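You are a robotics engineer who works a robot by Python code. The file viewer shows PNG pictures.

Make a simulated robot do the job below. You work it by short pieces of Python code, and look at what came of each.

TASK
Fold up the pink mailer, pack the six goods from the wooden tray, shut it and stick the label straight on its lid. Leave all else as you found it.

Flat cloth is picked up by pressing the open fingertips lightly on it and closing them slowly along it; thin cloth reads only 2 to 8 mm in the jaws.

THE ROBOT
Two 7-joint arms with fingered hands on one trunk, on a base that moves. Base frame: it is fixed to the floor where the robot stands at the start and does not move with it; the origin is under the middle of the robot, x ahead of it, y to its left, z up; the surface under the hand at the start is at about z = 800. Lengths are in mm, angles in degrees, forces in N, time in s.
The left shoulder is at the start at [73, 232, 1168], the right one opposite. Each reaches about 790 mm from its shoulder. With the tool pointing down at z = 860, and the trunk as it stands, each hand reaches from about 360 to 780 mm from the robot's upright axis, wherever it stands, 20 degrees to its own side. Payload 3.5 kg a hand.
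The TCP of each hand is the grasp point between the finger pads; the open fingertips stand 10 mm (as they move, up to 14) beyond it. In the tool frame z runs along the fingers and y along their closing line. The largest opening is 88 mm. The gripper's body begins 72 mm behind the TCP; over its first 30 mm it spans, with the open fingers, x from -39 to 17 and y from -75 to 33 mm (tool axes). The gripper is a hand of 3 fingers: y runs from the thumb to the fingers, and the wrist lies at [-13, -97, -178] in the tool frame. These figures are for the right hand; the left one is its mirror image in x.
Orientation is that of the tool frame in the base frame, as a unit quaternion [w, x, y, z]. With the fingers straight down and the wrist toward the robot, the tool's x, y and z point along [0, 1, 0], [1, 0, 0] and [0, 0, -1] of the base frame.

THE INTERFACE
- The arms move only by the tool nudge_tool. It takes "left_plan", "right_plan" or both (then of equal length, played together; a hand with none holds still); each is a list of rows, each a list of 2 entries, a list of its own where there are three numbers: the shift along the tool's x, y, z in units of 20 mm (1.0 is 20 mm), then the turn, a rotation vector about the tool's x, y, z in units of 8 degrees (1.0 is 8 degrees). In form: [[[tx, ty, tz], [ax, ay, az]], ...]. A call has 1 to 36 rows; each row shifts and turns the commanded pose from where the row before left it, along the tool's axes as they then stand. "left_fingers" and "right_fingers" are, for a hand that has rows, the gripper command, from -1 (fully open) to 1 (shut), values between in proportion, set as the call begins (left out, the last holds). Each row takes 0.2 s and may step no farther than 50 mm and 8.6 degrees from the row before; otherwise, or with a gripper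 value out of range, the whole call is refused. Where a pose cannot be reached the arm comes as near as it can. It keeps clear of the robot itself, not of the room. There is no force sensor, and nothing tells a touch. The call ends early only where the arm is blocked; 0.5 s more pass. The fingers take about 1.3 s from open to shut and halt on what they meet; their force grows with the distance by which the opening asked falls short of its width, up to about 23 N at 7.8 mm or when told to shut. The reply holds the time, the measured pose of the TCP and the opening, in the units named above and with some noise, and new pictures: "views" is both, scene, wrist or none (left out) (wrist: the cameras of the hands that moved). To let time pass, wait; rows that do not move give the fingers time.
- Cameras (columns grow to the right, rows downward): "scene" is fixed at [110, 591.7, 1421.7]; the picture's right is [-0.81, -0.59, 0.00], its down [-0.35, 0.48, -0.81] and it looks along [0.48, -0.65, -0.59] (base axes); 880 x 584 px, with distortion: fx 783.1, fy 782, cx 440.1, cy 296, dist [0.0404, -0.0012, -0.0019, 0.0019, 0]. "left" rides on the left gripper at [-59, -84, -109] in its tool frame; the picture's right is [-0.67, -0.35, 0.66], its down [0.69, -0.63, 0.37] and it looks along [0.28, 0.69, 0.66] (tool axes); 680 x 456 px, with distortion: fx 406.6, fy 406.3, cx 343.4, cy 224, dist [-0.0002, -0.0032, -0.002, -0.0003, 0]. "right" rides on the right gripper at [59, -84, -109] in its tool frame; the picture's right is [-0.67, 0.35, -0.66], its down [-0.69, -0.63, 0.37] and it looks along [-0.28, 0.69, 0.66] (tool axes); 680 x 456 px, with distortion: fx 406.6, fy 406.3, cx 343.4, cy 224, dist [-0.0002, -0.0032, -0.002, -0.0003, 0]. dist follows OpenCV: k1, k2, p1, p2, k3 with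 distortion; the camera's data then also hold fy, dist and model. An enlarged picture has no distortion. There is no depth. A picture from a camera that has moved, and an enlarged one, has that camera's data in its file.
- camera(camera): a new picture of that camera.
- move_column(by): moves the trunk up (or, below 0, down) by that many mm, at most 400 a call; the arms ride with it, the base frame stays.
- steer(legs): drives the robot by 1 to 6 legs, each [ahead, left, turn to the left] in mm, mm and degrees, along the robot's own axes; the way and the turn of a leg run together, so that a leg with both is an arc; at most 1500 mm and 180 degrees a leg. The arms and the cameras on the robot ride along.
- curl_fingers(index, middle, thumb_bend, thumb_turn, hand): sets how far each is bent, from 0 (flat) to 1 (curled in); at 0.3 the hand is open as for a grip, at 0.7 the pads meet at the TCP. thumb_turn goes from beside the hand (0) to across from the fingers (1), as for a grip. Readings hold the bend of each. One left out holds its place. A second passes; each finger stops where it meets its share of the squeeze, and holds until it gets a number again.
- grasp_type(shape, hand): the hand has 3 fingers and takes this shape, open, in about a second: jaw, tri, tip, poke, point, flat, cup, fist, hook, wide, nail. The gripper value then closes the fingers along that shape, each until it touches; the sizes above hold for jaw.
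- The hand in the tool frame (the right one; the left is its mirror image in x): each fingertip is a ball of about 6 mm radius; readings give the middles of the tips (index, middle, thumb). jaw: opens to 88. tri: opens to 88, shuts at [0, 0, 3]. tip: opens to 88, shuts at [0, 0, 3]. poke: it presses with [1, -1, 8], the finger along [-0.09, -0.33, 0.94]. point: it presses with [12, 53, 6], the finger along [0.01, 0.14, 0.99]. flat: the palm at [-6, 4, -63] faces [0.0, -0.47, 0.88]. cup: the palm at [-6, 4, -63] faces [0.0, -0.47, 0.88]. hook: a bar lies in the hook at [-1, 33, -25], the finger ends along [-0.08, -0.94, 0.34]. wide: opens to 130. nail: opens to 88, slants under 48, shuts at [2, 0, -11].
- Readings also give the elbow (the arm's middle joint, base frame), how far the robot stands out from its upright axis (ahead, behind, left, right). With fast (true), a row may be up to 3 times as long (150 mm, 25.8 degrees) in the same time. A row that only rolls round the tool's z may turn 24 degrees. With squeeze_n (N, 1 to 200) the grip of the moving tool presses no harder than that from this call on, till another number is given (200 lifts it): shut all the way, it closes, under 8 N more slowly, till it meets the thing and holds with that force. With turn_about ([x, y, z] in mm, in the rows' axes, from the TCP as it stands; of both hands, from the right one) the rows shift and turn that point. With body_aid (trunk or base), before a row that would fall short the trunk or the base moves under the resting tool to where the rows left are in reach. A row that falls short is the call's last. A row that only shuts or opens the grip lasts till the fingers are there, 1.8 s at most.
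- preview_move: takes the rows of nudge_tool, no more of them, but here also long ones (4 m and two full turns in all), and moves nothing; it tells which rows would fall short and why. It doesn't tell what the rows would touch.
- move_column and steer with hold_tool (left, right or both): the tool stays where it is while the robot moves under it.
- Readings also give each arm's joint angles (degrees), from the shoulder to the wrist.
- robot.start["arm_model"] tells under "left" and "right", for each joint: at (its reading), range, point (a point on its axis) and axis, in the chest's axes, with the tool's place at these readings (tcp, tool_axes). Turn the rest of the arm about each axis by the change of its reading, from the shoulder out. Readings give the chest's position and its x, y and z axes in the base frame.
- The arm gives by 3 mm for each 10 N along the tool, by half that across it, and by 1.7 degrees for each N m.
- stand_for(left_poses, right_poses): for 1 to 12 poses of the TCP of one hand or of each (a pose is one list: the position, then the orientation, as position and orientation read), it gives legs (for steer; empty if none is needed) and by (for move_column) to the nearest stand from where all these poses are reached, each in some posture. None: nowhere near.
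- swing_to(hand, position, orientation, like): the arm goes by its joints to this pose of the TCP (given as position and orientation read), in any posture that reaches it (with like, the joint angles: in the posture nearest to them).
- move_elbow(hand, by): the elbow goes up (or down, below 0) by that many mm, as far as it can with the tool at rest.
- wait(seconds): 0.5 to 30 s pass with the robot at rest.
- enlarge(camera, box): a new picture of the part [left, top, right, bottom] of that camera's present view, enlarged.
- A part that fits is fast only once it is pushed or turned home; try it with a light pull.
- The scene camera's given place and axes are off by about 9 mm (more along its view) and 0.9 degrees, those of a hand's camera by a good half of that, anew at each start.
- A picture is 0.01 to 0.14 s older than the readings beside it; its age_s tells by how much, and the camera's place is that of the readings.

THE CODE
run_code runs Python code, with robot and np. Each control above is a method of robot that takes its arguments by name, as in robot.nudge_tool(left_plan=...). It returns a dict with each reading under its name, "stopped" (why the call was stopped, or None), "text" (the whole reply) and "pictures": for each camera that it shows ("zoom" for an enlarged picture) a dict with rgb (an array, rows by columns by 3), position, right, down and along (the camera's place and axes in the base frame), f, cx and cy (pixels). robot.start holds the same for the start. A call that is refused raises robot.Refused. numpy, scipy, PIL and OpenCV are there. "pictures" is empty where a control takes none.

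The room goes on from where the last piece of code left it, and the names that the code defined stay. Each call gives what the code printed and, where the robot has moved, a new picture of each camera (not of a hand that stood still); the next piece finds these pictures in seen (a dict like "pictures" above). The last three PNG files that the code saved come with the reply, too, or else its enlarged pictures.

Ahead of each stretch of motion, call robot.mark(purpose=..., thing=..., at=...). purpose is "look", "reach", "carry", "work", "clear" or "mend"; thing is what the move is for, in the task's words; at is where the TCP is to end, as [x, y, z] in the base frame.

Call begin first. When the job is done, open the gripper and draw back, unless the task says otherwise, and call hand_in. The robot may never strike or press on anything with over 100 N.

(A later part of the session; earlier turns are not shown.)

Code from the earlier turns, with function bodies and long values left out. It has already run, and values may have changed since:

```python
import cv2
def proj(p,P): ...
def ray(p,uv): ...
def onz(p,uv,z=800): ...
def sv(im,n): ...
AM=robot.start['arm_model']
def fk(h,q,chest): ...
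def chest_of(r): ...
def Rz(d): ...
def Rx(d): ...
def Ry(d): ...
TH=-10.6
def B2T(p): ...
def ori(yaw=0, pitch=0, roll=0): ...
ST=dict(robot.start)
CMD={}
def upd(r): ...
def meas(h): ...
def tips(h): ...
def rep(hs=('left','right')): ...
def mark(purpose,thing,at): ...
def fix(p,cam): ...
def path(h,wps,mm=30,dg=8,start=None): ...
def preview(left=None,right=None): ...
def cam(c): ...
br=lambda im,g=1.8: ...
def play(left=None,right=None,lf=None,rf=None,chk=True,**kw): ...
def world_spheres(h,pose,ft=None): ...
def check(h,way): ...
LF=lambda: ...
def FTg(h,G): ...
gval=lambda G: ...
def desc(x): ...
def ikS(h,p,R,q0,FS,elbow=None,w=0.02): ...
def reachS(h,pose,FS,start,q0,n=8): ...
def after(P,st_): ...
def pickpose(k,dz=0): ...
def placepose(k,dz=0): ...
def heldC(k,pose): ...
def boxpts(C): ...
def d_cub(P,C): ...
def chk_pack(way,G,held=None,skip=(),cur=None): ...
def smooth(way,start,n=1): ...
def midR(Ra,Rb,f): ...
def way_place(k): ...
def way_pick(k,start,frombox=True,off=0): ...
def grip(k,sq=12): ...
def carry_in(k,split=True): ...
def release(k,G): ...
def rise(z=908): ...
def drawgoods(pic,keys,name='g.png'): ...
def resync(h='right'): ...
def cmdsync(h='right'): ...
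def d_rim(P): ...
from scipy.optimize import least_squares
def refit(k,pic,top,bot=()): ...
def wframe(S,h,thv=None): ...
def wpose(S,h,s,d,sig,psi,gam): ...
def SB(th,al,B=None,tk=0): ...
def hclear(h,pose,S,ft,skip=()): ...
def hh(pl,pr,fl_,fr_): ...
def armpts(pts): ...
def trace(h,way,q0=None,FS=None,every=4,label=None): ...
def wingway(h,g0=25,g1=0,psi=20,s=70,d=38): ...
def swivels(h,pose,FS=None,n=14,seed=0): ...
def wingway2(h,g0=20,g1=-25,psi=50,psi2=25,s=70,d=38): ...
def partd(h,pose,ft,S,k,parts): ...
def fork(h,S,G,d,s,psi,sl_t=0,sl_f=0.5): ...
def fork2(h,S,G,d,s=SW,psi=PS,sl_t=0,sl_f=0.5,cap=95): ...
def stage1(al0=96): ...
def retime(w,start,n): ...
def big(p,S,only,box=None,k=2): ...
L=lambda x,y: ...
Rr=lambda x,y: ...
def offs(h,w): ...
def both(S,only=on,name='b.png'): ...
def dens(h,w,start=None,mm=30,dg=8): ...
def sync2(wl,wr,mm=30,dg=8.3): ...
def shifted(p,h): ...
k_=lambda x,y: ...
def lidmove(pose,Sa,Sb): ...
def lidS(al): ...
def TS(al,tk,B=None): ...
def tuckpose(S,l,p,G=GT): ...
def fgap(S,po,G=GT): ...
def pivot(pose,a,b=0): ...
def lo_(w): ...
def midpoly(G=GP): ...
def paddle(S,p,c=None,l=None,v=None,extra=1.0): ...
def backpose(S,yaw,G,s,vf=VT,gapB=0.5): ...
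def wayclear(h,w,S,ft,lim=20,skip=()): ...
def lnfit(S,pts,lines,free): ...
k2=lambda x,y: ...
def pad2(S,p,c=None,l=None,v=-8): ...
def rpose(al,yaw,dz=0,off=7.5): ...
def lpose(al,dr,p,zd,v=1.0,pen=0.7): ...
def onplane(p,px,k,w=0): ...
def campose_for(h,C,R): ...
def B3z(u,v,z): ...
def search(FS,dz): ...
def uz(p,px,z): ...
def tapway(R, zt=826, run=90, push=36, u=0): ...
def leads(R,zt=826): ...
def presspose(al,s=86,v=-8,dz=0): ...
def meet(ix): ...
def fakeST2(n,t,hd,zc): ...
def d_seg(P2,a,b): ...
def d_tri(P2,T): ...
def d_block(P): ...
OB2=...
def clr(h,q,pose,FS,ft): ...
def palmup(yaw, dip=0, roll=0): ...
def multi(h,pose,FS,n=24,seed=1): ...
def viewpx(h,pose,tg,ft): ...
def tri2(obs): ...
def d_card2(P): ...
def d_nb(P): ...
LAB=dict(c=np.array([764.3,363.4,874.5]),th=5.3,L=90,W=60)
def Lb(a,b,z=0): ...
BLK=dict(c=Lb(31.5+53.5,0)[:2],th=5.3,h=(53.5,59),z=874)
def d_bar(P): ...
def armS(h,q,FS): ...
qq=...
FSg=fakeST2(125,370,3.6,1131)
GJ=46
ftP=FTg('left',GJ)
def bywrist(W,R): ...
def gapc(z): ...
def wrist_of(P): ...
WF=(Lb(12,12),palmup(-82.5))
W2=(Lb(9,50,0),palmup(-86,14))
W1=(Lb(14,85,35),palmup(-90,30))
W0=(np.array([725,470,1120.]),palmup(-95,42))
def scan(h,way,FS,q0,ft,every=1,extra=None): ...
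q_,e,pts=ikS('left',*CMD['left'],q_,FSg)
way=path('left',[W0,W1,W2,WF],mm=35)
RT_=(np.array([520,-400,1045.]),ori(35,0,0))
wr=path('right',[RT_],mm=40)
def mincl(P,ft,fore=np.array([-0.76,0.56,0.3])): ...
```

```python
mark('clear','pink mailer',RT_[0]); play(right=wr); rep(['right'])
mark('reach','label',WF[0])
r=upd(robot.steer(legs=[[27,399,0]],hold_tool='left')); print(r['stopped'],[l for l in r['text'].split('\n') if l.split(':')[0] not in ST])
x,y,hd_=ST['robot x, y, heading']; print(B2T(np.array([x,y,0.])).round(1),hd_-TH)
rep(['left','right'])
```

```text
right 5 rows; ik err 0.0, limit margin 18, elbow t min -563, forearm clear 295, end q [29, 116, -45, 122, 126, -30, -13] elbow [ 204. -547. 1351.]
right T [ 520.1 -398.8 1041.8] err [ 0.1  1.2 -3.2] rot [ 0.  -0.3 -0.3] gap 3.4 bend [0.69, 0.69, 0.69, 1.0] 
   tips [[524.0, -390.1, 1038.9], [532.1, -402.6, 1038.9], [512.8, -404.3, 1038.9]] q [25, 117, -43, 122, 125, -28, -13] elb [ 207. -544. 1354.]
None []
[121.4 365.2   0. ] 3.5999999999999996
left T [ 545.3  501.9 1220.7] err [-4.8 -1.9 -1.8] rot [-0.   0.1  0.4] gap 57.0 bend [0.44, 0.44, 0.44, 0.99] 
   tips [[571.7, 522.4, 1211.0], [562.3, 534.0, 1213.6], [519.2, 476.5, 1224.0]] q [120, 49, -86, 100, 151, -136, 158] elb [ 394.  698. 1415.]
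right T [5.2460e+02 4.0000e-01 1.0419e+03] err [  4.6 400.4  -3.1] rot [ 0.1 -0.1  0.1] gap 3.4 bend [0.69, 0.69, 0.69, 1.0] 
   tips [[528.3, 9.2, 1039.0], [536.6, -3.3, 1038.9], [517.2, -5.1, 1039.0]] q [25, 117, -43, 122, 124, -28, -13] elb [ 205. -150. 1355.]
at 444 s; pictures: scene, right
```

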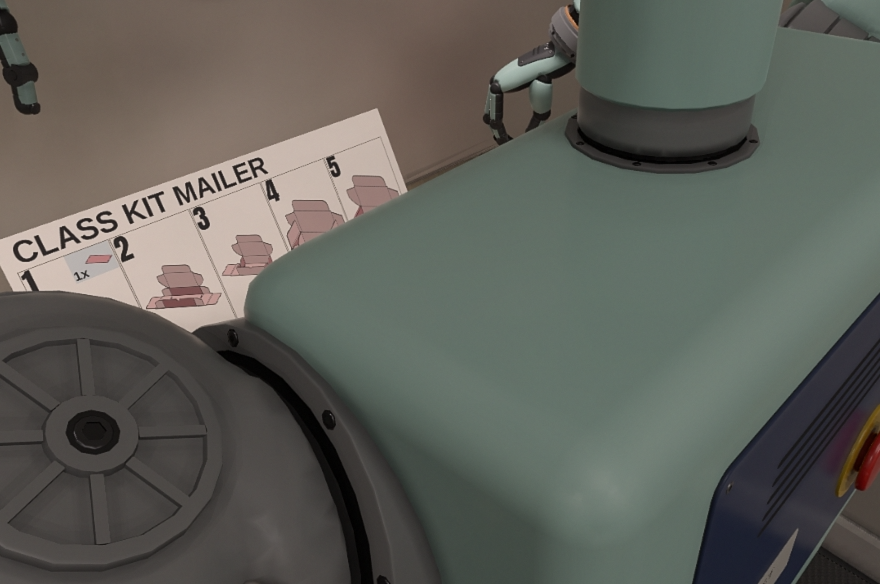

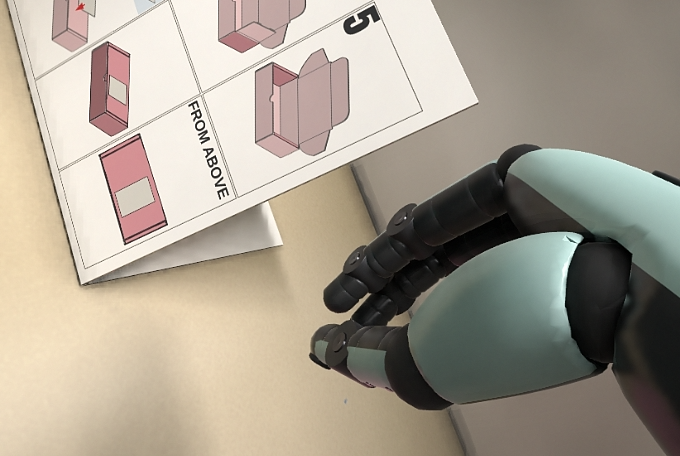

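```python
r=upd(robot.move_column(by=-100)); print(r['stopped'],ST['chest position'])
for h in('left','right'):
    CMD[h]=(meas(h)[0],CMD[h][1]); d=cmdsync(h); CMD[h]=(CMD[h][0]+d,CMD[h][1])
rep(['left','right'])
WA=(np.array([630,495,1150.]),ori(66,-24,6))
W0=(Lb(22,120,262),palmup(-100,48)); W1=(Lb(25,100,95),palmup(-102,36)); W2=(Lb(14,92,28),palmup(-93,23)); W3=(Lb(9,52,0),palmup(-86,12))
way=path('left',[WA,W0,(W1[0],W1[1],40),(W2[0],W2[1],25),(W3[0],W3[1],18),(WF[0],WF[1],12)],mm=35)
scan('left',way,ST,ST['left_joint angles'],ftP,every=1)
preview(left=way)
```

```text
None [209.3, 330.3, 1130.1]
cmd offset [ 1.   1.1 -1.2]
cmd offset [ 2.6  1.  -1.3]
left T [ 544.6  502.8 1122. ] err [-1.  -1.1  1.2] rot [0.  0.2 0.4] gap 57.0 bend [0.44, 0.44, 0.44, 0.99] 
   tips [[571.0, 523.3, 1112.2], [561.6, 534.9, 1114.8], [518.5, 477.4, 1125.3]] q [153, 48, -118, 106, 151, -104, 137] elb [ 353.  665. 1397.]
right T [5.220e+02 3.000e-01 9.443e+02] err [-2.6 -1.   1.3] rot [-0.1 -0.5 -0.2] gap 3.4 bend [0.69, 0.69, 0.69, 1.0] 
   tips [[524.8, 8.6, 941.1], [534.0, -3.4, 941.4], [514.7, -5.2, 941.3]] q [42, 126, -58, 129, 133, -23, -25] elb [ 215. -129. 1277.]
0 [150, 47, -119, 98, 154, -105, 136] e0 m10 arm 227 348 hand {'card': 81, 'block': 303, 'nb': 226, 'wall': 258, 'table': 314} [366, 662, 1389]
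1 [148, 45, -119, 91, 158, -106, 136] e0 m6 arm 226 333 hand {'card': 71, 'block': 298, 'nb': 212, 'wall': 234, 'table': 320} [375, 657, 1383]
2 [146, 44, -120, 83, 162, -108, 137] e0 m2 arm 228 320 hand {'card': 64, 'block': 294, 'nb': 199, 'wall': 202, 'table': 326} [385, 651, 1376]
3 [139, 44, -111, 75, 164, -117, 145] e0 m0 arm 233 309 hand {'card': 62, 'block': 291, 'nb': 185, 'wall': 172, 'table': 332} [407, 660, 1351]
4 [134, 43, -106, 68, 164, -119, 147] e0 m0 arm 227 290 hand {'card': 55, 'block': 279, 'nb': 164, 'wall': 142, 'table': 327} [424, 660, 1330]
5 [129, 41, -102, 59, 164, -120, 149] e0 m0 arm 219 272 hand {'card': 52, 'block': 267, 'nb': 144, 'wall': 113, 'table': 322} [439, 656, 1310]
6 [125, 38, -98, 50, 164, -121, 149] e0 m0 arm 209 255 hand {'card': 58, 'block': 258, 'nb': 125, 'wall': 86, 'table': 316} [452, 646, 1290]
7 [121, 34, -93, 38, 164, -123, 149] e0 m0 arm 195 238 hand {'card': 70, 'block': 251, 'nb': 108, 'wall': 60, 'table': 310} [464, 628, 1269]
8 [117, 36, -92, 45, 160, -115, 147] e0 m4 arm 170 204 hand {'card': 57, 'block': 217, 'nb': 94, 'wall': 58, 'table': 275} [468, 645, 1254]
9 [114, 37, -91, 48, 157, -109, 144] e0 m7 arm 143 169 hand {'card': 59, 'block': 183, 'nb': 80, 'wall': 56, 'table': 241} [472, 657, 1237]
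10 [110, 37, -91, 51, 154, -103, 141] e0 m10 arm 115 135 hand {'card': 60, 'block': 150, 'nb': 68, 'wall': 53, 'table': 206} [475, 664, 1218]
11 [106, 37, -90, 51, 151, -98, 138] e0 m13 arm 86 102 hand {'card': 50, 'block': 117, 'nb': 59, 'wall': 51, 'table': 172} [479, 669, 1198]
12 [102, 36, -89, 51, 150, -94, 134] e0 m14 arm 60 71 hand {'card': 41, 'block': 85, 'nb': 53, 'wall': 49, 'table': 137} [481, 670, 1176]
13 [98, 38, -88, 55, 148, -87, 134] e0 m16 arm 47 54 hand {'card': 34, 'block': 64, 'nb': 47, 'wall': 52, 'table': 113} [479, 685, 1161]
14 [94, 39, -87, 58, 147, -81, 133] e0 m17 arm 38 44 hand {'card': 32, 'block': 46, 'nb': 37, 'wall': 57, 'table': 89} [475, 698, 1144]
15 [90, 40, -86, 60, 146, -74, 131] e0 m18 arm 39 34 hand {'card': 34, 'block': 35, 'nb': 27, 'wall': 62, 'table': 65} [471, 709, 1125]
16 [88, 40, -85, 61, 145, -69, 131] e0 m19 arm 36 32 hand {'card': 31, 'block': 22, 'nb': 25, 'wall': 66, 'table': 53} [470, 710, 1113]
17 [86, 39, -83, 62, 144, -64, 130] e0 m20 arm 34 29 hand {'card': 30, 'block': 12, 'nb': 23, 'wall': 70, 'table': 41} [468, 711, 1101]
18 [83, 38, -82, 63, 144, -59, 129] e0 m20 arm 31 28 hand {'card': 26, 'block': 11, 'nb': 21, 'wall': 74, 'table': 30} [466, 710, 1087]
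19 [82, 37, -81, 62, 144, -57, 127] e0 m20 arm 30 26 hand {'card': 25, 'block': 9, 'nb': 19, 'wall': 75, 'table': 28} [465, 707, 1079]
20 [80, 36, -79, 62, 145, -55, 125] e0 m19 arm 28 25 hand {'card': 23, 'block': 8, 'nb': 18, 'wall': 75, 'table': 26} [464, 704, 1070]
21 [79, 35, -77, 61, 145, -54, 123] e0 m19 arm 25 24 hand {'card': 25, 'block': 7, 'nb': 18, 'wall': 76, 'table': 24} [463, 701, 1060]
22 [77, 34, -75, 60, 146, -52, 121] e0 m18 arm 22 24 hand {'card': 25, 'block': 7, 'nb': 18, 'wall': 77, 'table': 23} [462, 696, 1051]
every row is in reach
left fingertips at the last pose, as now bent (base frame): [[793.0, 229.0, 841.0], [778.0, 230.0, 840.0], [788.0, 230.0, 911.0]]
at 446 s; pictures: scene, right, left
```

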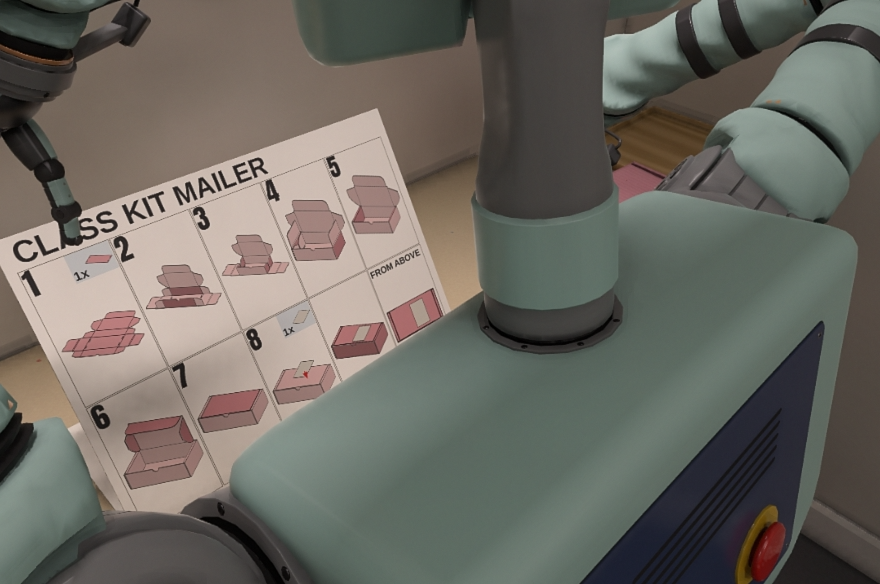

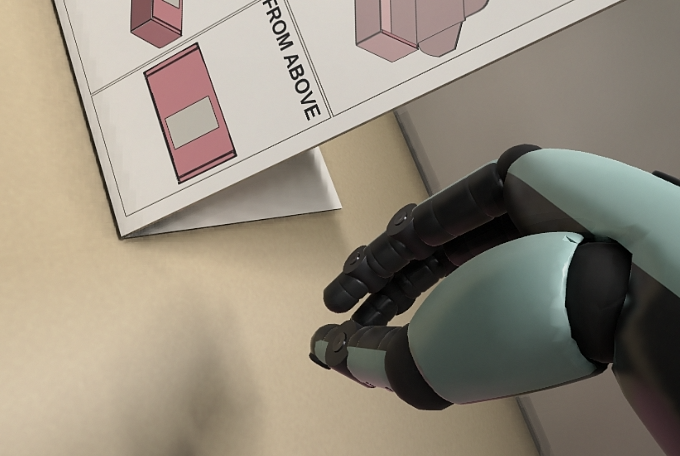

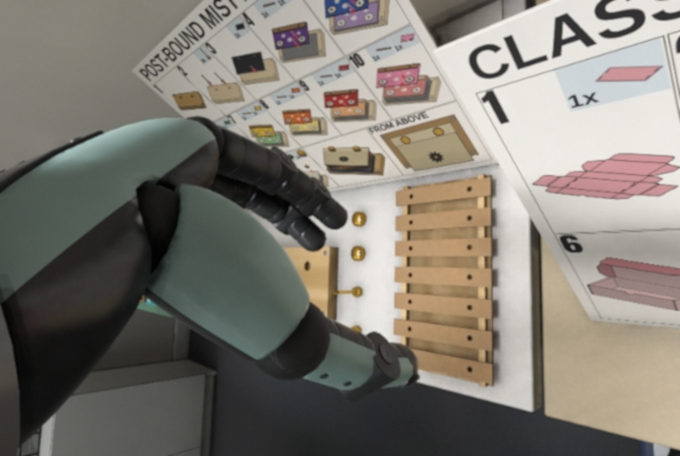

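```python
ZC=fix(robot.enlarge(camera='right',box=[120,30,260,195])['pictures']['zoom'],'right'); sv(ZC['rgb'],'a.png')
mark('reach','label',WF[0])
play(left=way[:11],lf=gval(GJ),chk=False); rep(['left'])
V_d=cam('left'); sv(br(V_d['rgb'],1.2),'b.png')
scan('left',way[11:],ST,ST['left_joint angles'],LF(),every=2)
```

```text
left T [ 733.3  469.6 1033.3] err [ 0.1  0.6 -3. ] rot [0.  0.3 0.4] gap 33.2 bend [0.55, 0.55, 0.55, 1.0] 
   tips [[740.7, 480.6, 1013.6], [725.9, 483.5, 1015.5], [730.3, 453.5, 1049.0]] q [108, 39, -86, 53, 151, -104, 144] elb [ 473.  671. 1215.]
0 [104, 37, -86, 52, 149, -100, 140] e0 m15 arm 86 102 hand {'card': 50, 'block': 116, 'nb': 59, 'wall': 51, 'table': 173} [480, 673, 1191]
2 [97, 38, -84, 56, 145, -89, 136] e0 m19 arm 47 54 hand {'card': 34, 'block': 63, 'nb': 47, 'wall': 52, 'table': 114} [480, 689, 1153]
4 [88, 40, -81, 61, 142, -76, 134] e0 m22 arm 39 34 hand {'card': 34, 'block': 34, 'nb': 27, 'wall': 62, 'table': 66} [471, 712, 1117]
6 [84, 39, -79, 63, 141, -66, 132] e0 m23 arm 34 29 hand {'card': 30, 'block': 12, 'nb': 23, 'wall': 70, 'table': 42} [467, 714, 1092]
8 [80, 37, -76, 63, 140, -59, 130] e0 m24 arm 30 26 hand {'card': 24, 'block': 9, 'nb': 19, 'wall': 75, 'table': 28} [464, 710, 1070]
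10 [77, 35, -73, 62, 141, -55, 126] e0 m23 arm 26 24 hand {'card': 24, 'block': 7, 'nb': 18, 'wall': 76, 'table': 25} [462, 703, 1052]
11 [75, 33, -71, 61, 142, -53, 124] e0 m22 arm 23 24 hand {'card': 25, 'block': 7, 'nb': 18, 'wall': 77, 'table': 23} [461, 698, 1042]
at 449 s; pictures: scene, left, a.png, b.png
```

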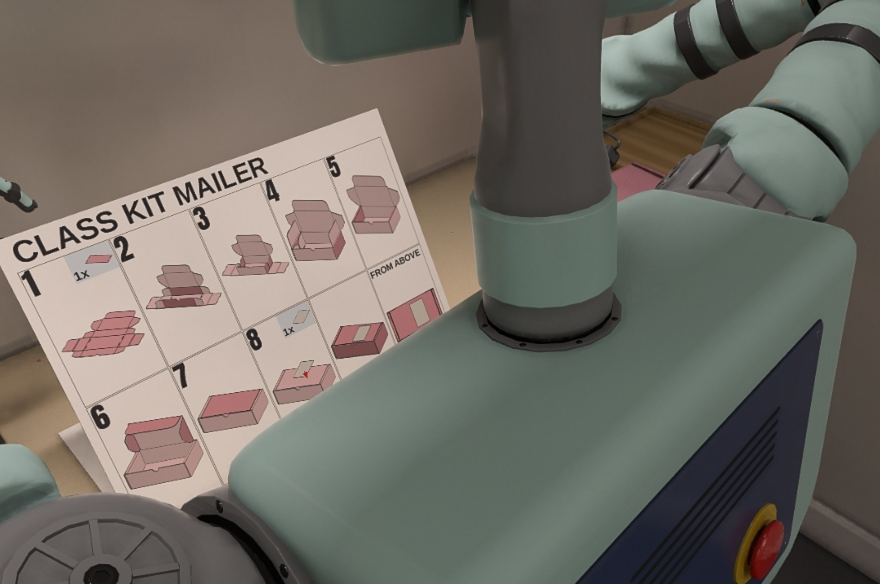

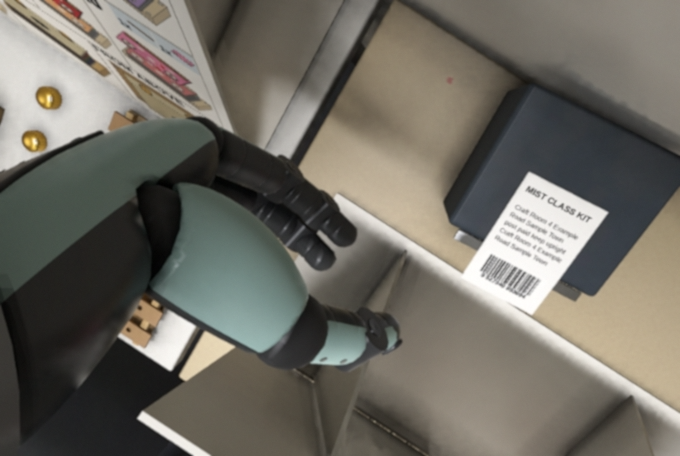

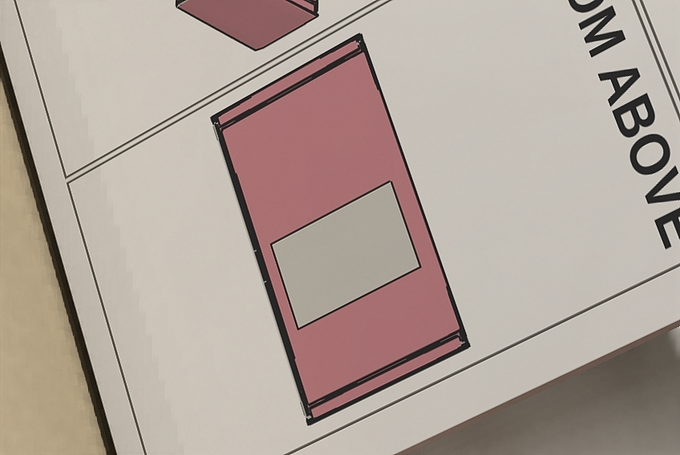

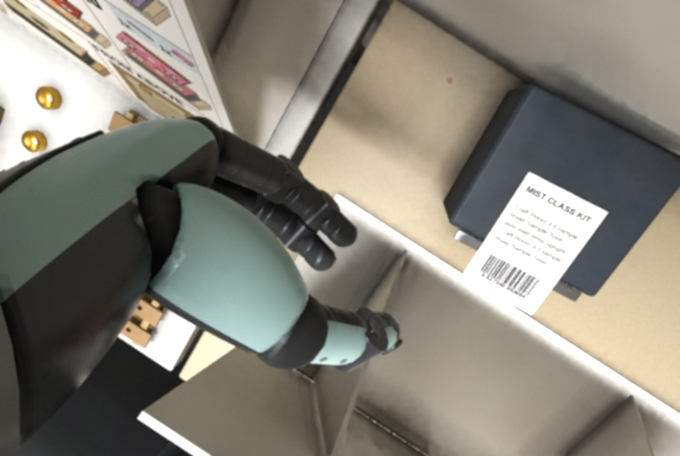

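```python
Hm=cv2.getPerspectiveTransform(np.float32([(211,118),(362,34),(469,347),(309,423)]),np.float32([(-58.5,110),(58.5,110),(58.5,-110),(-58.5,-110)]))
print(cv2.perspectiveTransform(np.float32([[(271,244),(391,181),(421,267),(298,329)]]),Hm).round(1))
def drawseg(p,im,segs,col=(0,255,0)):
    for a,b_ in segs:
        L=np.array(a,float)+(np.array(b_,float)-np.array(a,float))*np.linspace(0,1,9)[:,None]; d=L-p['position']; ok=(d@p['along'])/np.linalg.norm(d,axis=1)>0.5; uv=proj(p,L)
        for i in range(8):
            if ok[i] and ok[i+1] and np.abs(uv[i:i+2]).max()<9000: cv2.line(im,tuple((uv[i]*16).astype(int).tolist()),tuple((uv[i+1]*16).astype(int).tolist()),col,1,cv2.LINE_AA,4)
    return im
def loop(P): return [(P[i],P[(i+1)%len(P)]) for i in range(len(P))]
def scene_segs(): return loop([Lb(0,30),Lb(0,-30),Lb(90,-30),Lb(90,30)])+loop([Lb(24,50,-1),Lb(24,-50,-1),Lb(31.5,-50,-1),Lb(31.5,50,-1)])+[((514,507,800),(661,507,1070)),((661,507,1070),(661,86,1070)),((692,421,803),(628,421,1005)),((670,587,800),(816,587,1068))]
sv(drawseg(V_d,br(V_d['rgb'],1.1),scene_segs()),'a.png')
Z_d=fix(robot.enlarge(camera='left',box=[420,155,650,325])['pictures']['zoom'],'left'); sv(drawseg(Z_d,br(Z_d['rgb'],1.1),scene_segs()),'b.png'); sv(Z_d['rgb'],'c.png')
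```

```text
[[[-45.5  11. ]
  [ 45.3  11.3]
  [ 45.8 -49.2]
  [-45.8 -49.7]]]
at 449 s; pictures: a.png, b.png, c.png
```

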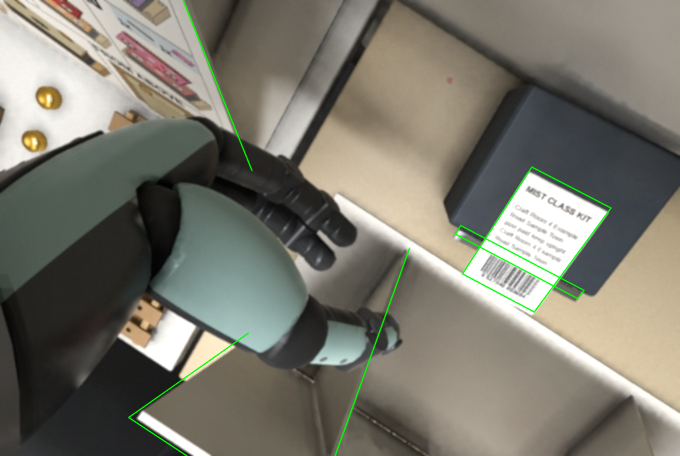

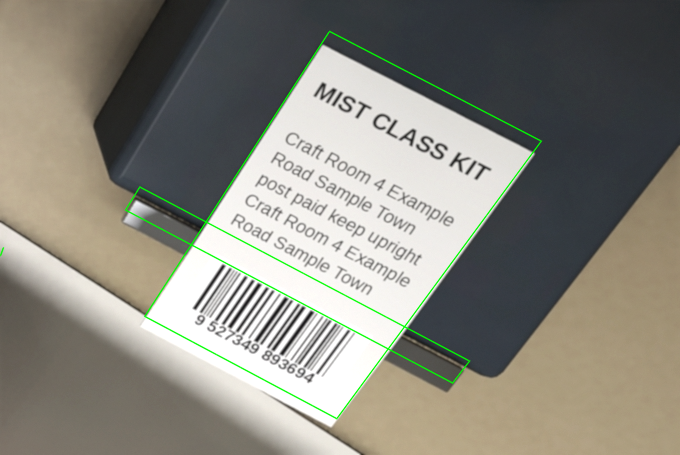

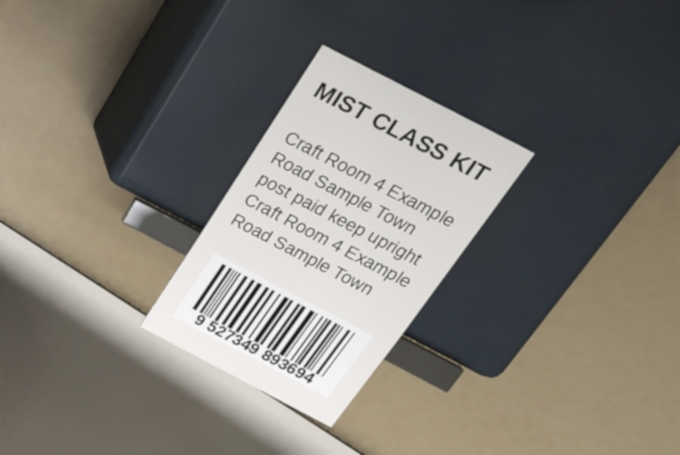

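```python
print([onz(Z_d,np.array(px,float),874.5).round(1).tolist() for px in[(141,326),(332,427),(535,153),(322,44)]])
LAB['c']=LAB['c']+[-2.5,0.5,0]; BLK['c']=Lb(85,0)[:2]
W1=(Lb(27,100,95),palmup(-102,36)); W2=(Lb(15,90,28),palmup(-93,23)); W3=(Lb(9,52,0),palmup(-86,12))
way=path('left',[(W1[0],W1[1],34),(W2[0],W2[1],22),(W3[0],W3[1],13)])
play(left=way,chk=False); rep(['left'])
V_e=cam('left'); sv(drawseg(V_e,br(V_e['rgb'],1.1),scene_segs()),'a.png')
Z_e=fix(robot.enlarge(camera='left',box=[290,130,620,370])['pictures']['zoom'],'left'); sv(Z_e['rgb'],'b.png')
```

```text
[[713.8, 388.1, 874.5], [719.5, 328.6, 874.5], [808.7, 336.7, 874.5], [802.8, 396.8, 874.5]]
left T [723.7 413.5 874.3] err [ 2.5  1.1 -0.2] rot [-0.1  0.3  0.8] gap 33.2 bend [0.55, 0.55, 0.55, 1.0] 
   tips [[728.8, 415.1, 851.1], [713.6, 414.7, 852.8], [724.4, 406.8, 896.0]] q [80, 39, -76, 65, 138, -61, 133] elb [ 462.  715. 1081.]
at 452 s; pictures: scene, left, a.png, b.png
```

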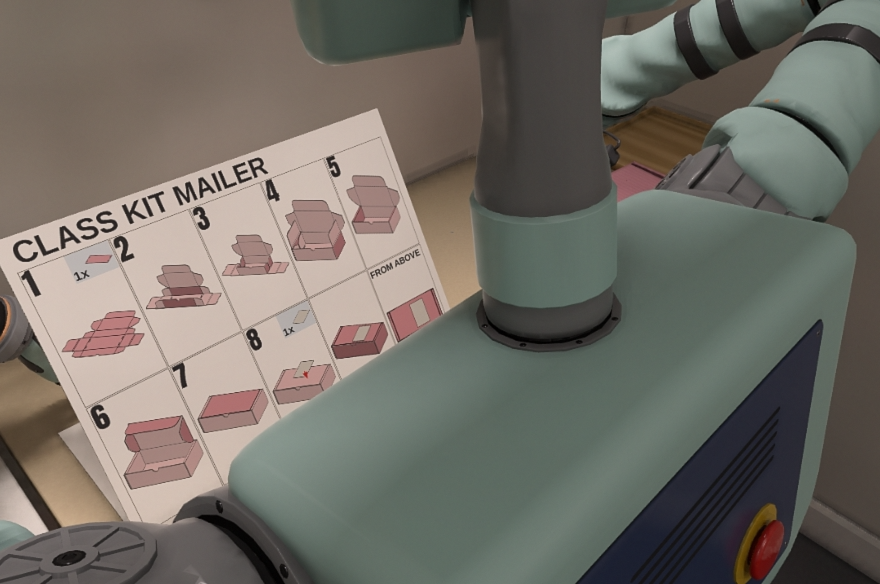

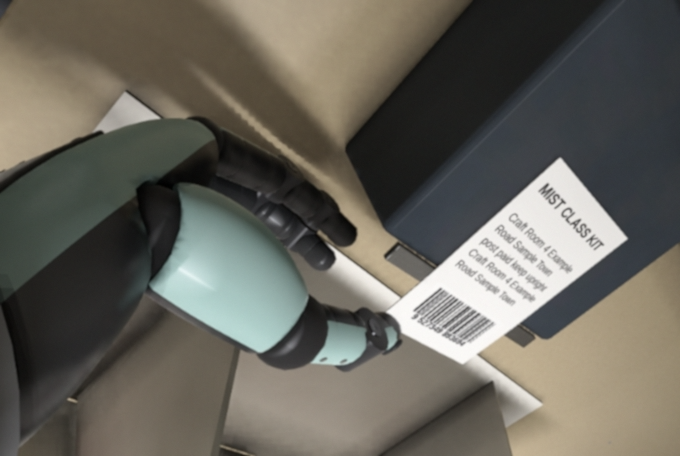

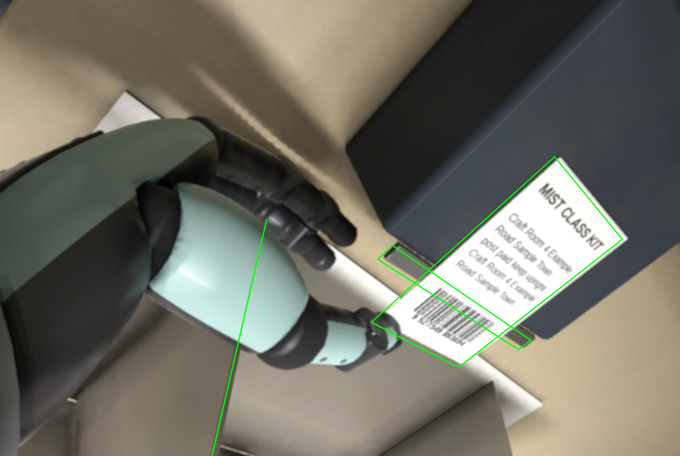

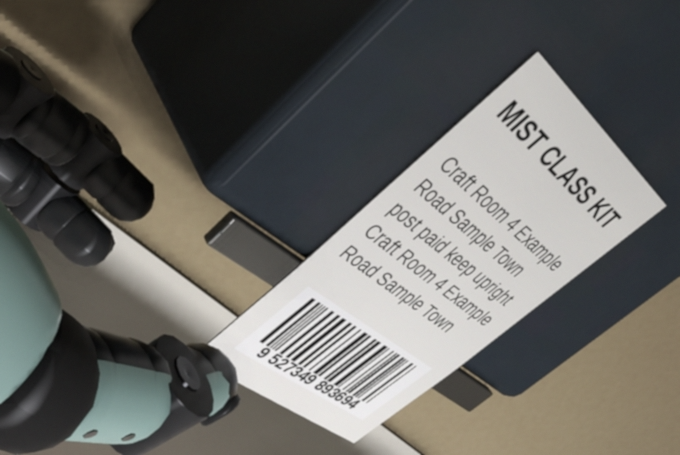

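```python
def fitlabel(obs,edges=(),x0=None,free=(0,1,2,5),L=90,W=60):
    x=np.array(x0 if x0 is not None else [*LAB['c'],0,0,LAB['th']],float)
    def P_(x,a,b): return x[:3]+Rz(x[5])@Ry(x[4])@Rx(x[3])@np.array([a-L/2,b,0])
    def f(y):
        x[list(free)]=y; r=[]
        for p,(a,b),px in obs:
            P=P_(x,a,b); r+=list((proj(p,P[None])[0]-px)*np.linalg.norm(P-p['position'])/p['f'])
        for p,A,B,px in edges:
            A_,B_=P_(x,*A),P_(x,*B); nn=np.cross(ray(p,np.array(px,float)),B_-A_); r.append((A_-p['position'])@nn/np.linalg.norm(nn))
        return np.array(r)
    s=least_squares(f,x[list(free)]); f(s.x); print(x.round(1),'res',s.fun.round(1)); return x
ob=[(Z_e,(90,30),(538,51)),(Z_e,(90,-30),(666,205)),(Z_e,(0,-30),(355,442))]; ed=[(Z_e,(0,30),(90,30),(210,345)),(Z_e,(0,30),(0,-30),(240,384))]
x=fitlabel(ob,ed); x2=fitlabel(ob,ed,free=range(6))
print([onz(Z_e,np.array(px,float),x[2]-1).round(1).tolist() for px in[(232,210),(205,237),(492,393),(470,409)]])
im=Z_e['rgb'].copy(); im=br(im,1.6)
for T in tips('left'):
    c=proj(Z_e,T[None])[0]; rr=6*Z_e['f']/np.linalg.norm(T-Z_e['position']); cv2.circle(im,tuple(c.astype(int).tolist()),int(rr),(0,255,0),1)
sv(im,'a.png')
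```

```text
[763.9 360.7 873.2   0.    0.    5.3] res [ 0.2 -0.2 -0.5 -0.2  0.2  0.7  0.  -0.3]
[ 7.636e+02  3.613e+02  8.736e+02  3.000e-01 -9.000e-01  5.900e+00] res [ 0.   0.2  0.  -0.2 -0.   0.2 -0.1 -0.1]
[[746.0, 410.8, 872.2], [738.5, 409.9, 872.2], [755.3, 309.6, 872.2], [748.3, 309.2, 872.2]]
at 452 s; pictures: a.png
```

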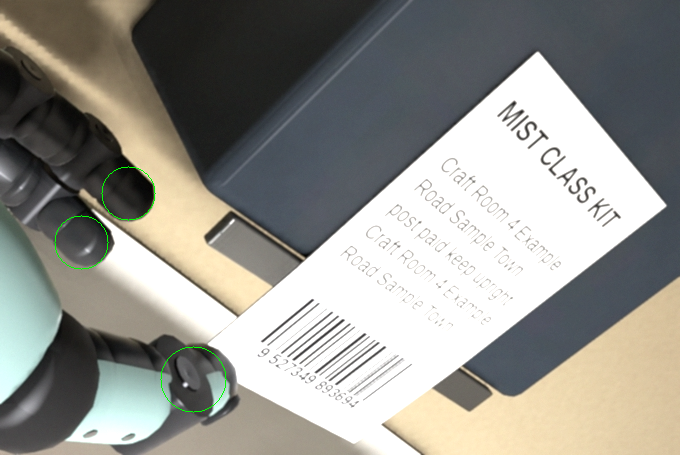

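```python
LAB['c']=np.array([763.8,360.9,873.3]); LAB['th']=5.5; BLK['c']=Lb(85,0)[:2]; BLK['z']=873
d=cmdsync('left'); CMD['left']=(CMD['left'][0]+d,CMD['left'][1]); print(meas('left')[0]-CMD['left'][0])
WF=(Lb(11.3,9,0),palmup(-83.3))
way=path('left',[(WF[0],WF[1],11)],dg=4); scan('left',way,ST,ST['left_joint angles'],LF())
mark('reach','label',WF[0]); play(left=way,chk=False); rep(['left'])
def inlab(P): return ((np.asarray(P)-LAB['c'])@Rz(LAB['th'])+[45,0,0]).round(1)
print(inlab(tips('left')))
V_f=cam('left'); Z_f=fix(robot.enlarge(camera='left',box=[260,110,590,370])['pictures']['zoom'],'left'); sv(drawseg(Z_f,br(Z_f['rgb'],1.1),scene_segs()),'a.png')
```

```text
cmd offset [0.7 1.1 0.5]
[ 1.80796851  0.01590508 -0.70256746]
0 [79, 38, -75, 64, 138, -60, 131] e0 m26 arm 30 27 hand {'card': 23, 'block': 10, 'nb': 21, 'wall': 76, 'table': 29} [463, 712, 1068]
1 [78, 36, -74, 63, 139, -59, 129] e0 m25 arm 28 26 hand {'card': 22, 'block': 9, 'nb': 19, 'wall': 76, 'table': 27} [463, 708, 1060]
2 [77, 35, -72, 62, 139, -58, 128] e0 m25 arm 25 26 hand {'card': 23, 'block': 8, 'nb': 19, 'wall': 76, 'table': 25} [462, 703, 1053]
3 [76, 34, -71, 61, 140, -56, 126] e0 m24 arm 22 25 hand {'card': 24, 'block': 7, 'nb': 19, 'wall': 76, 'table': 24} [462, 698, 1045]
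4 [75, 32, -70, 60, 140, -55, 124] e0 m24 arm 19 26 hand {'card': 23, 'block': 7, 'nb': 19, 'wall': 76, 'table': 22} [461, 692, 1038]
left T [730.9 367.4 872.9] err [ 1.5  0.8 -0.4] rot [0.1 0.1 0.4] gap 33.2 bend [0.55, 0.55, 0.55, 1.0] 
   tips [[736.5, 364.6, 850.0], [721.4, 363.9, 851.4], [731.2, 365.3, 895.5]] q [74, 33, -70, 61, 140, -54, 125] elb [ 456.  696. 1042.]
[[ 18.2   6.3 -23.3]
 [  3.1   7.  -21.9]
 [ 13.    7.5  22.2]]
at 453 s; pictures: scene, left, a.png
```

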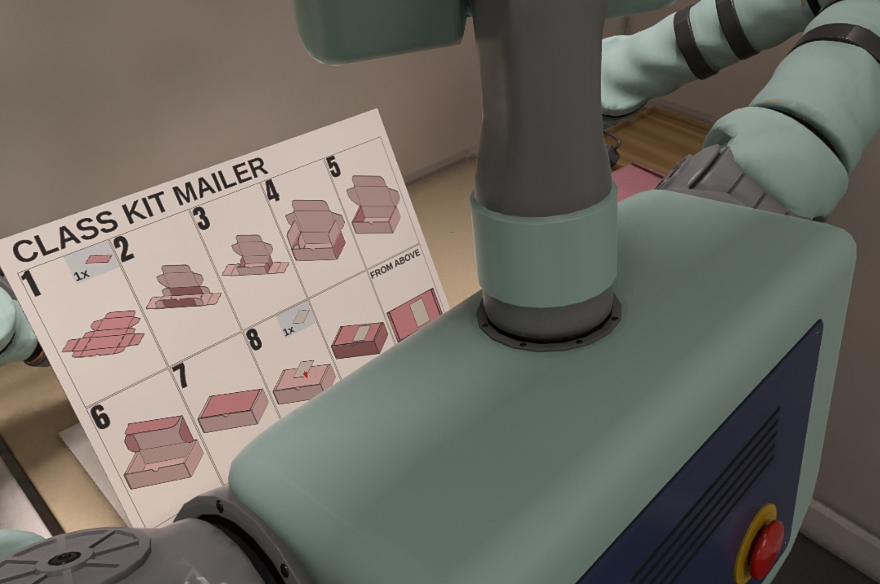

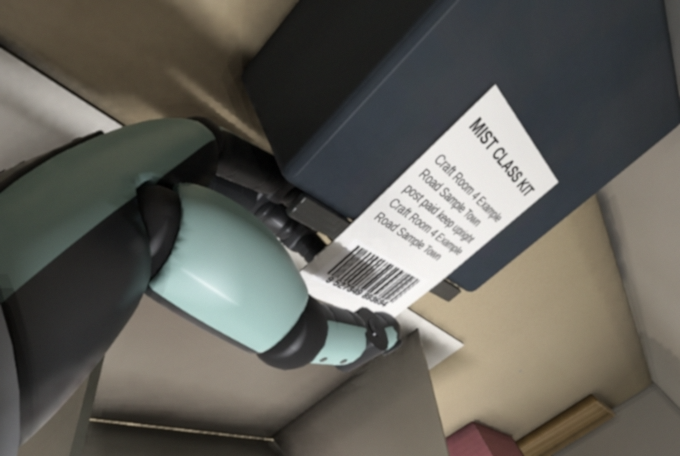

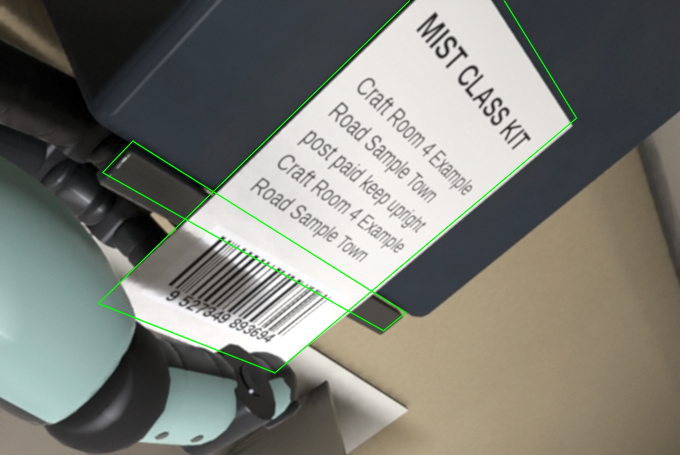

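```python
p,R=CMD['left']; P=(p+[-1.4,0,0],R)
mark('reach','label',P[0])
play(left=[P]*4,lf=1.0,chk=False,squeeze_n=12); rep(['left']); print(inlab(tips('left')), LF().round(1))
V_g=cam('left'); Z_g=fix(robot.enlarge(camera='left',box=[260,70,620,370])['pictures']['zoom'],'left'); sv(drawseg(Z_g,br(Z_g['rgb'],1.1),scene_segs()),'a.png')
```

```text
left T [728.2 367.3 873.4] err [0.2 0.7 0.1] rot [0.1 0.1 0.4] gap 7.4 bend [0.66, 0.69, 0.67, 1.0] 
   tips [[734.0, 364.2, 862.8], [719.7, 363.0, 865.4], [728.7, 364.5, 883.7]] q [74, 33, -70, 62, 139, -54, 125] elb [ 458.  698. 1040.]
[[ 15.6   6.2 -10.5]
 [  1.3   6.3  -7.9]
 [ 10.4   7.   10.4]] [[ -5.4  10.6   3.8]
 [  8.9   8.    3.3]
 [ -0.2 -10.3   2.8]]
at 454 s; pictures: scene, left, a.png
```

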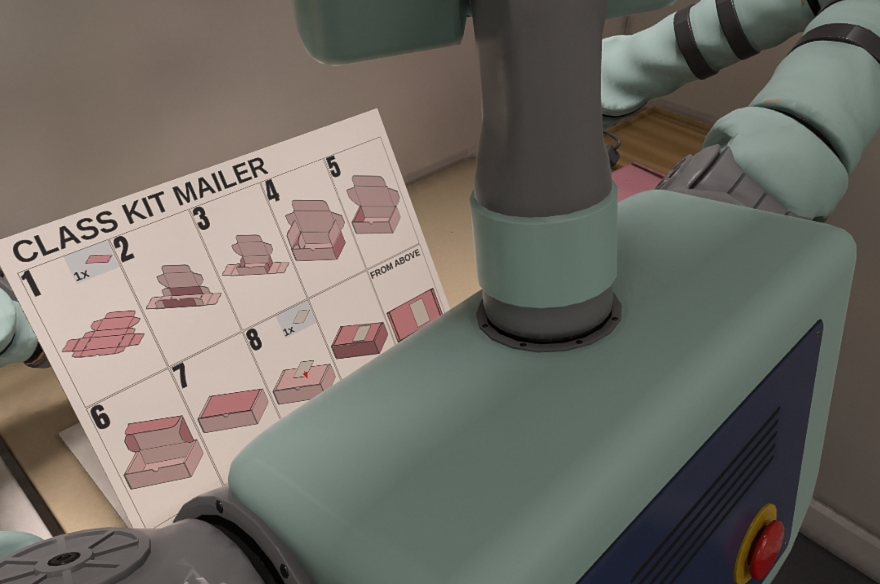

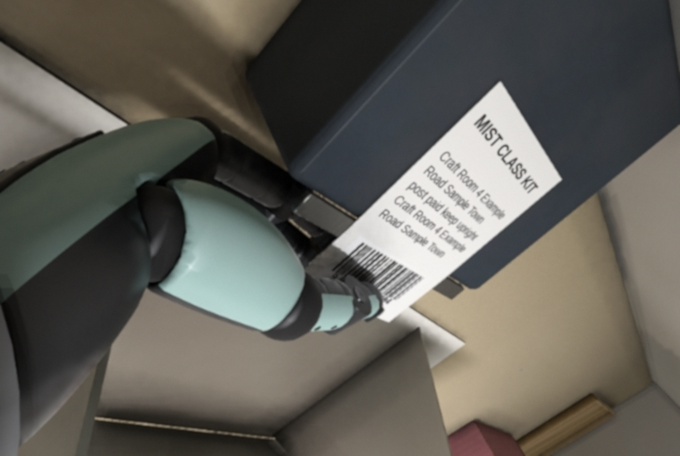

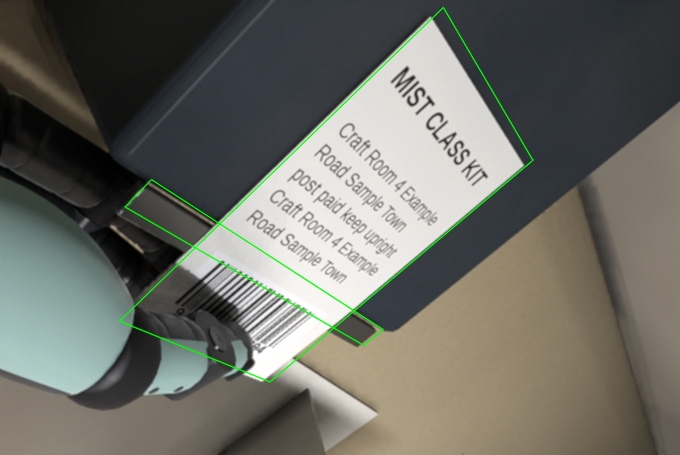

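```python
r=upd(robot.wait(seconds=0.5)); rep(['left']); print(LF().round(1))
Z_h=fix(robot.enlarge(camera='left',box=[275,180,425,330])['pictures']['zoom'],'left'); sv(br(Z_h['rgb'],1.8),'a.png')
```

```text
left T [728.1 367.5 873.4] err [0.1 0.9 0.1] rot [0.1 0.  0.3] gap 0.1 bend [0.7, 0.71, 0.69, 1.0] 
   tips [[734.2, 364.6, 869.0], [718.7, 362.6, 870.6], [728.2, 364.4, 881.6]] q [74, 33, -70, 62, 139, -54, 125] elb [ 457.  698. 1038.]
[[-5.7  4.4  3.6]
 [ 9.9  2.8  3.7]
 [ 0.3 -8.2  3.1]]
at 455 s; pictures: scene, left, a.png
```

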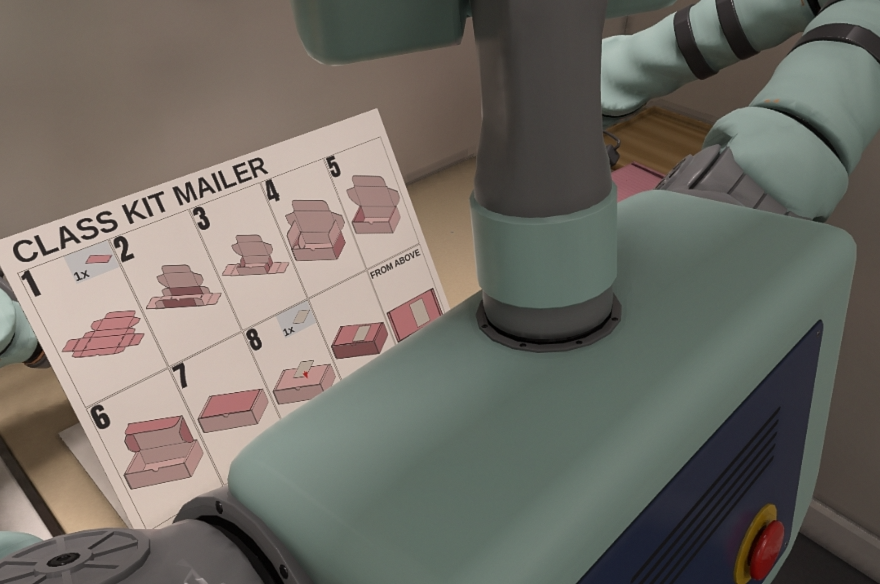

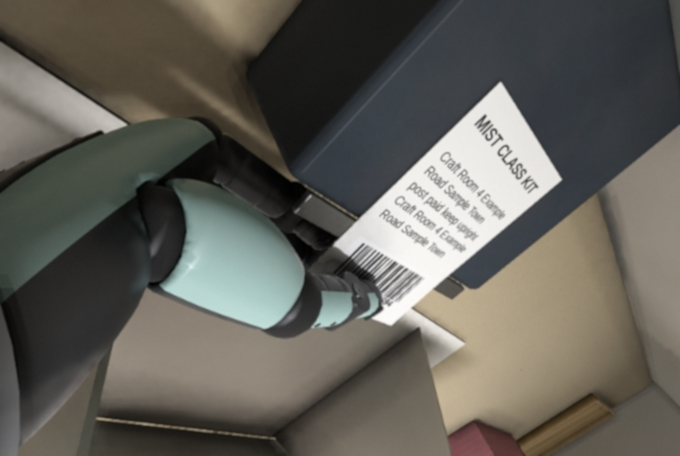

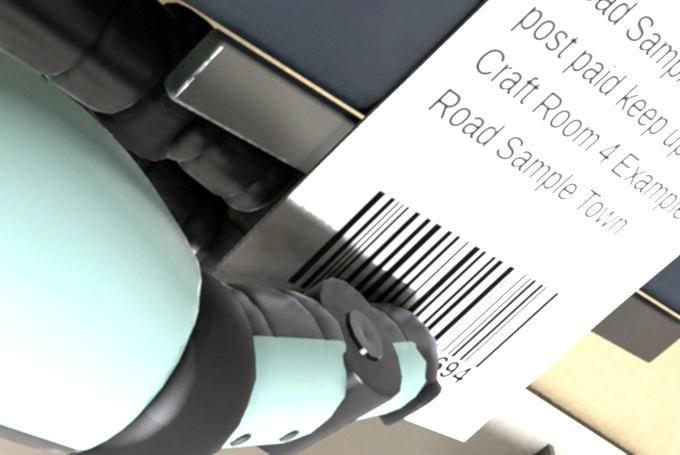

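```python
p,R=CMD['left']; P=(p+[0.5,0,12],R)
mark('work','label',P[0])
play(left=path('left',[P],mm=3),chk=False); rep(['left']); print(LF().round(1))
Z_g=fix(robot.enlarge(camera='left',box=[260,50,620,370])['pictures']['zoom'],'left'); sv(drawseg(Z_g,br(Z_g['rgb'],1.1),scene_segs()),'a.png')
```

```text
left T [729.2 367.3 884.3] err [ 0.7  0.7 -1. ] rot [ 0.1 -0.1  0.4] gap 0.1 bend [0.71, 0.71, 0.7, 1.0] 
   tips [[735.7, 365.3, 880.0], [720.3, 361.8, 881.5], [730.6, 364.1, 889.0]] q [75, 34, -70, 63, 139, -54, 127] elb [ 460.  702. 1047.]
[[-6.2  4.3  2.8]
 [ 9.5  2.8  4.4]
 [-1.  -4.7  3.3]]
at 456 s; pictures: scene, left, a.png
```

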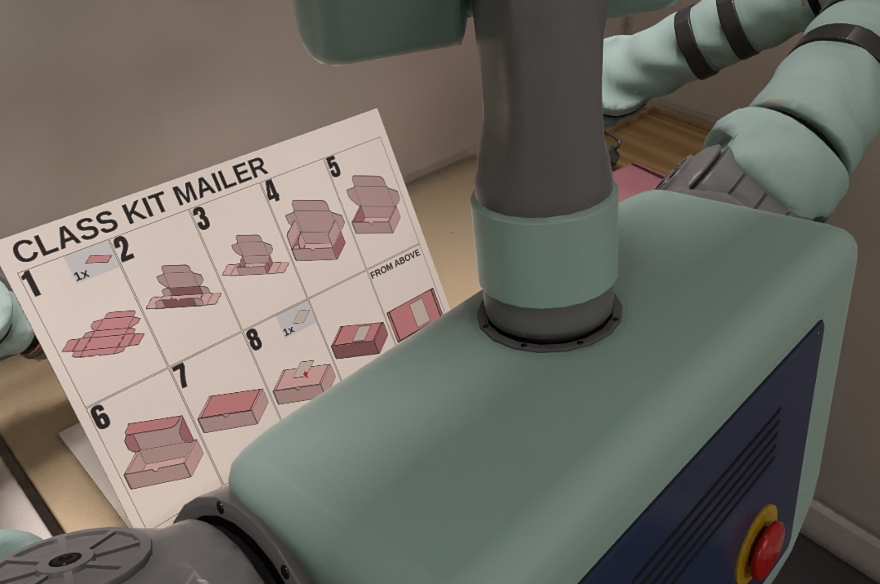

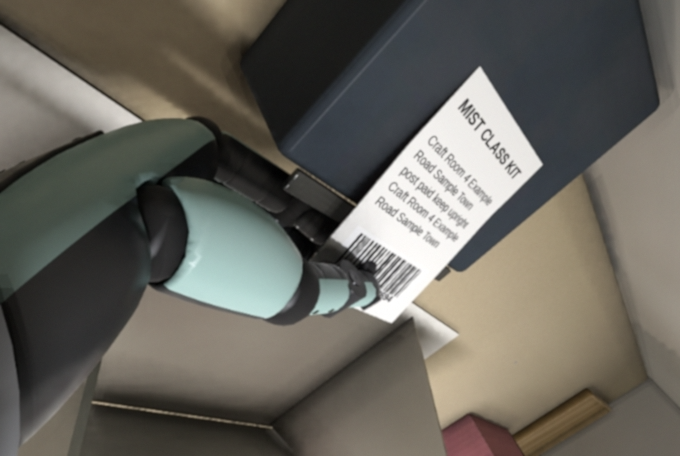

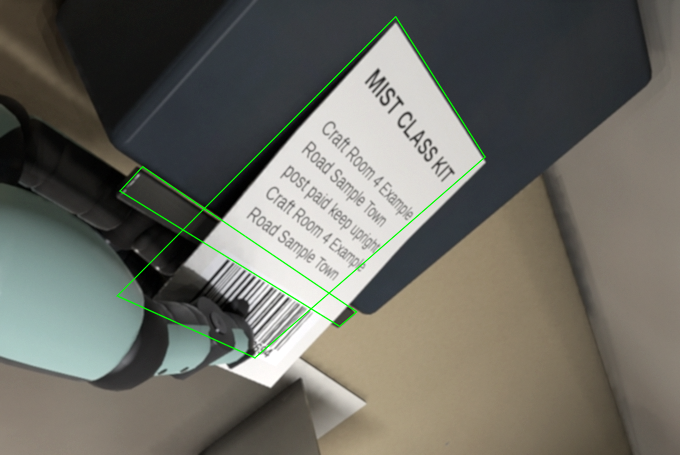

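```python
p,R=CMD['left']; P=(p+[9,3,28],R)
mark('work','label',P[0])
play(left=path('left',[P],mm=5),chk=False); rep(['left']); print(LF().round(1))
Z_g=fix(robot.enlarge(camera='left',box=[220,10,640,370])['pictures']['zoom'],'left'); sv(drawseg(Z_g,br(Z_g['rgb'],1.1),scene_segs()),'a.png')
```

```text
left T [739.6 369.9 913.6] err [2.1 0.2 0.3] rot [0.2 0.  0.5] gap 0.1 bend [0.71, 0.71, 0.7, 1.0] 
   tips [[744.2, 368.7, 910.2], [730.7, 364.3, 910.8], [739.4, 368.4, 917.3]] q [79, 35, -71, 62, 142, -56, 128] elb [ 467.  702. 1067.]
[[-4.4  3.4  1.7]
 [ 9.5  2.8  4.4]
 [ 0.4 -3.7  1.4]]
at 458 s; pictures: scene, left, a.png
```

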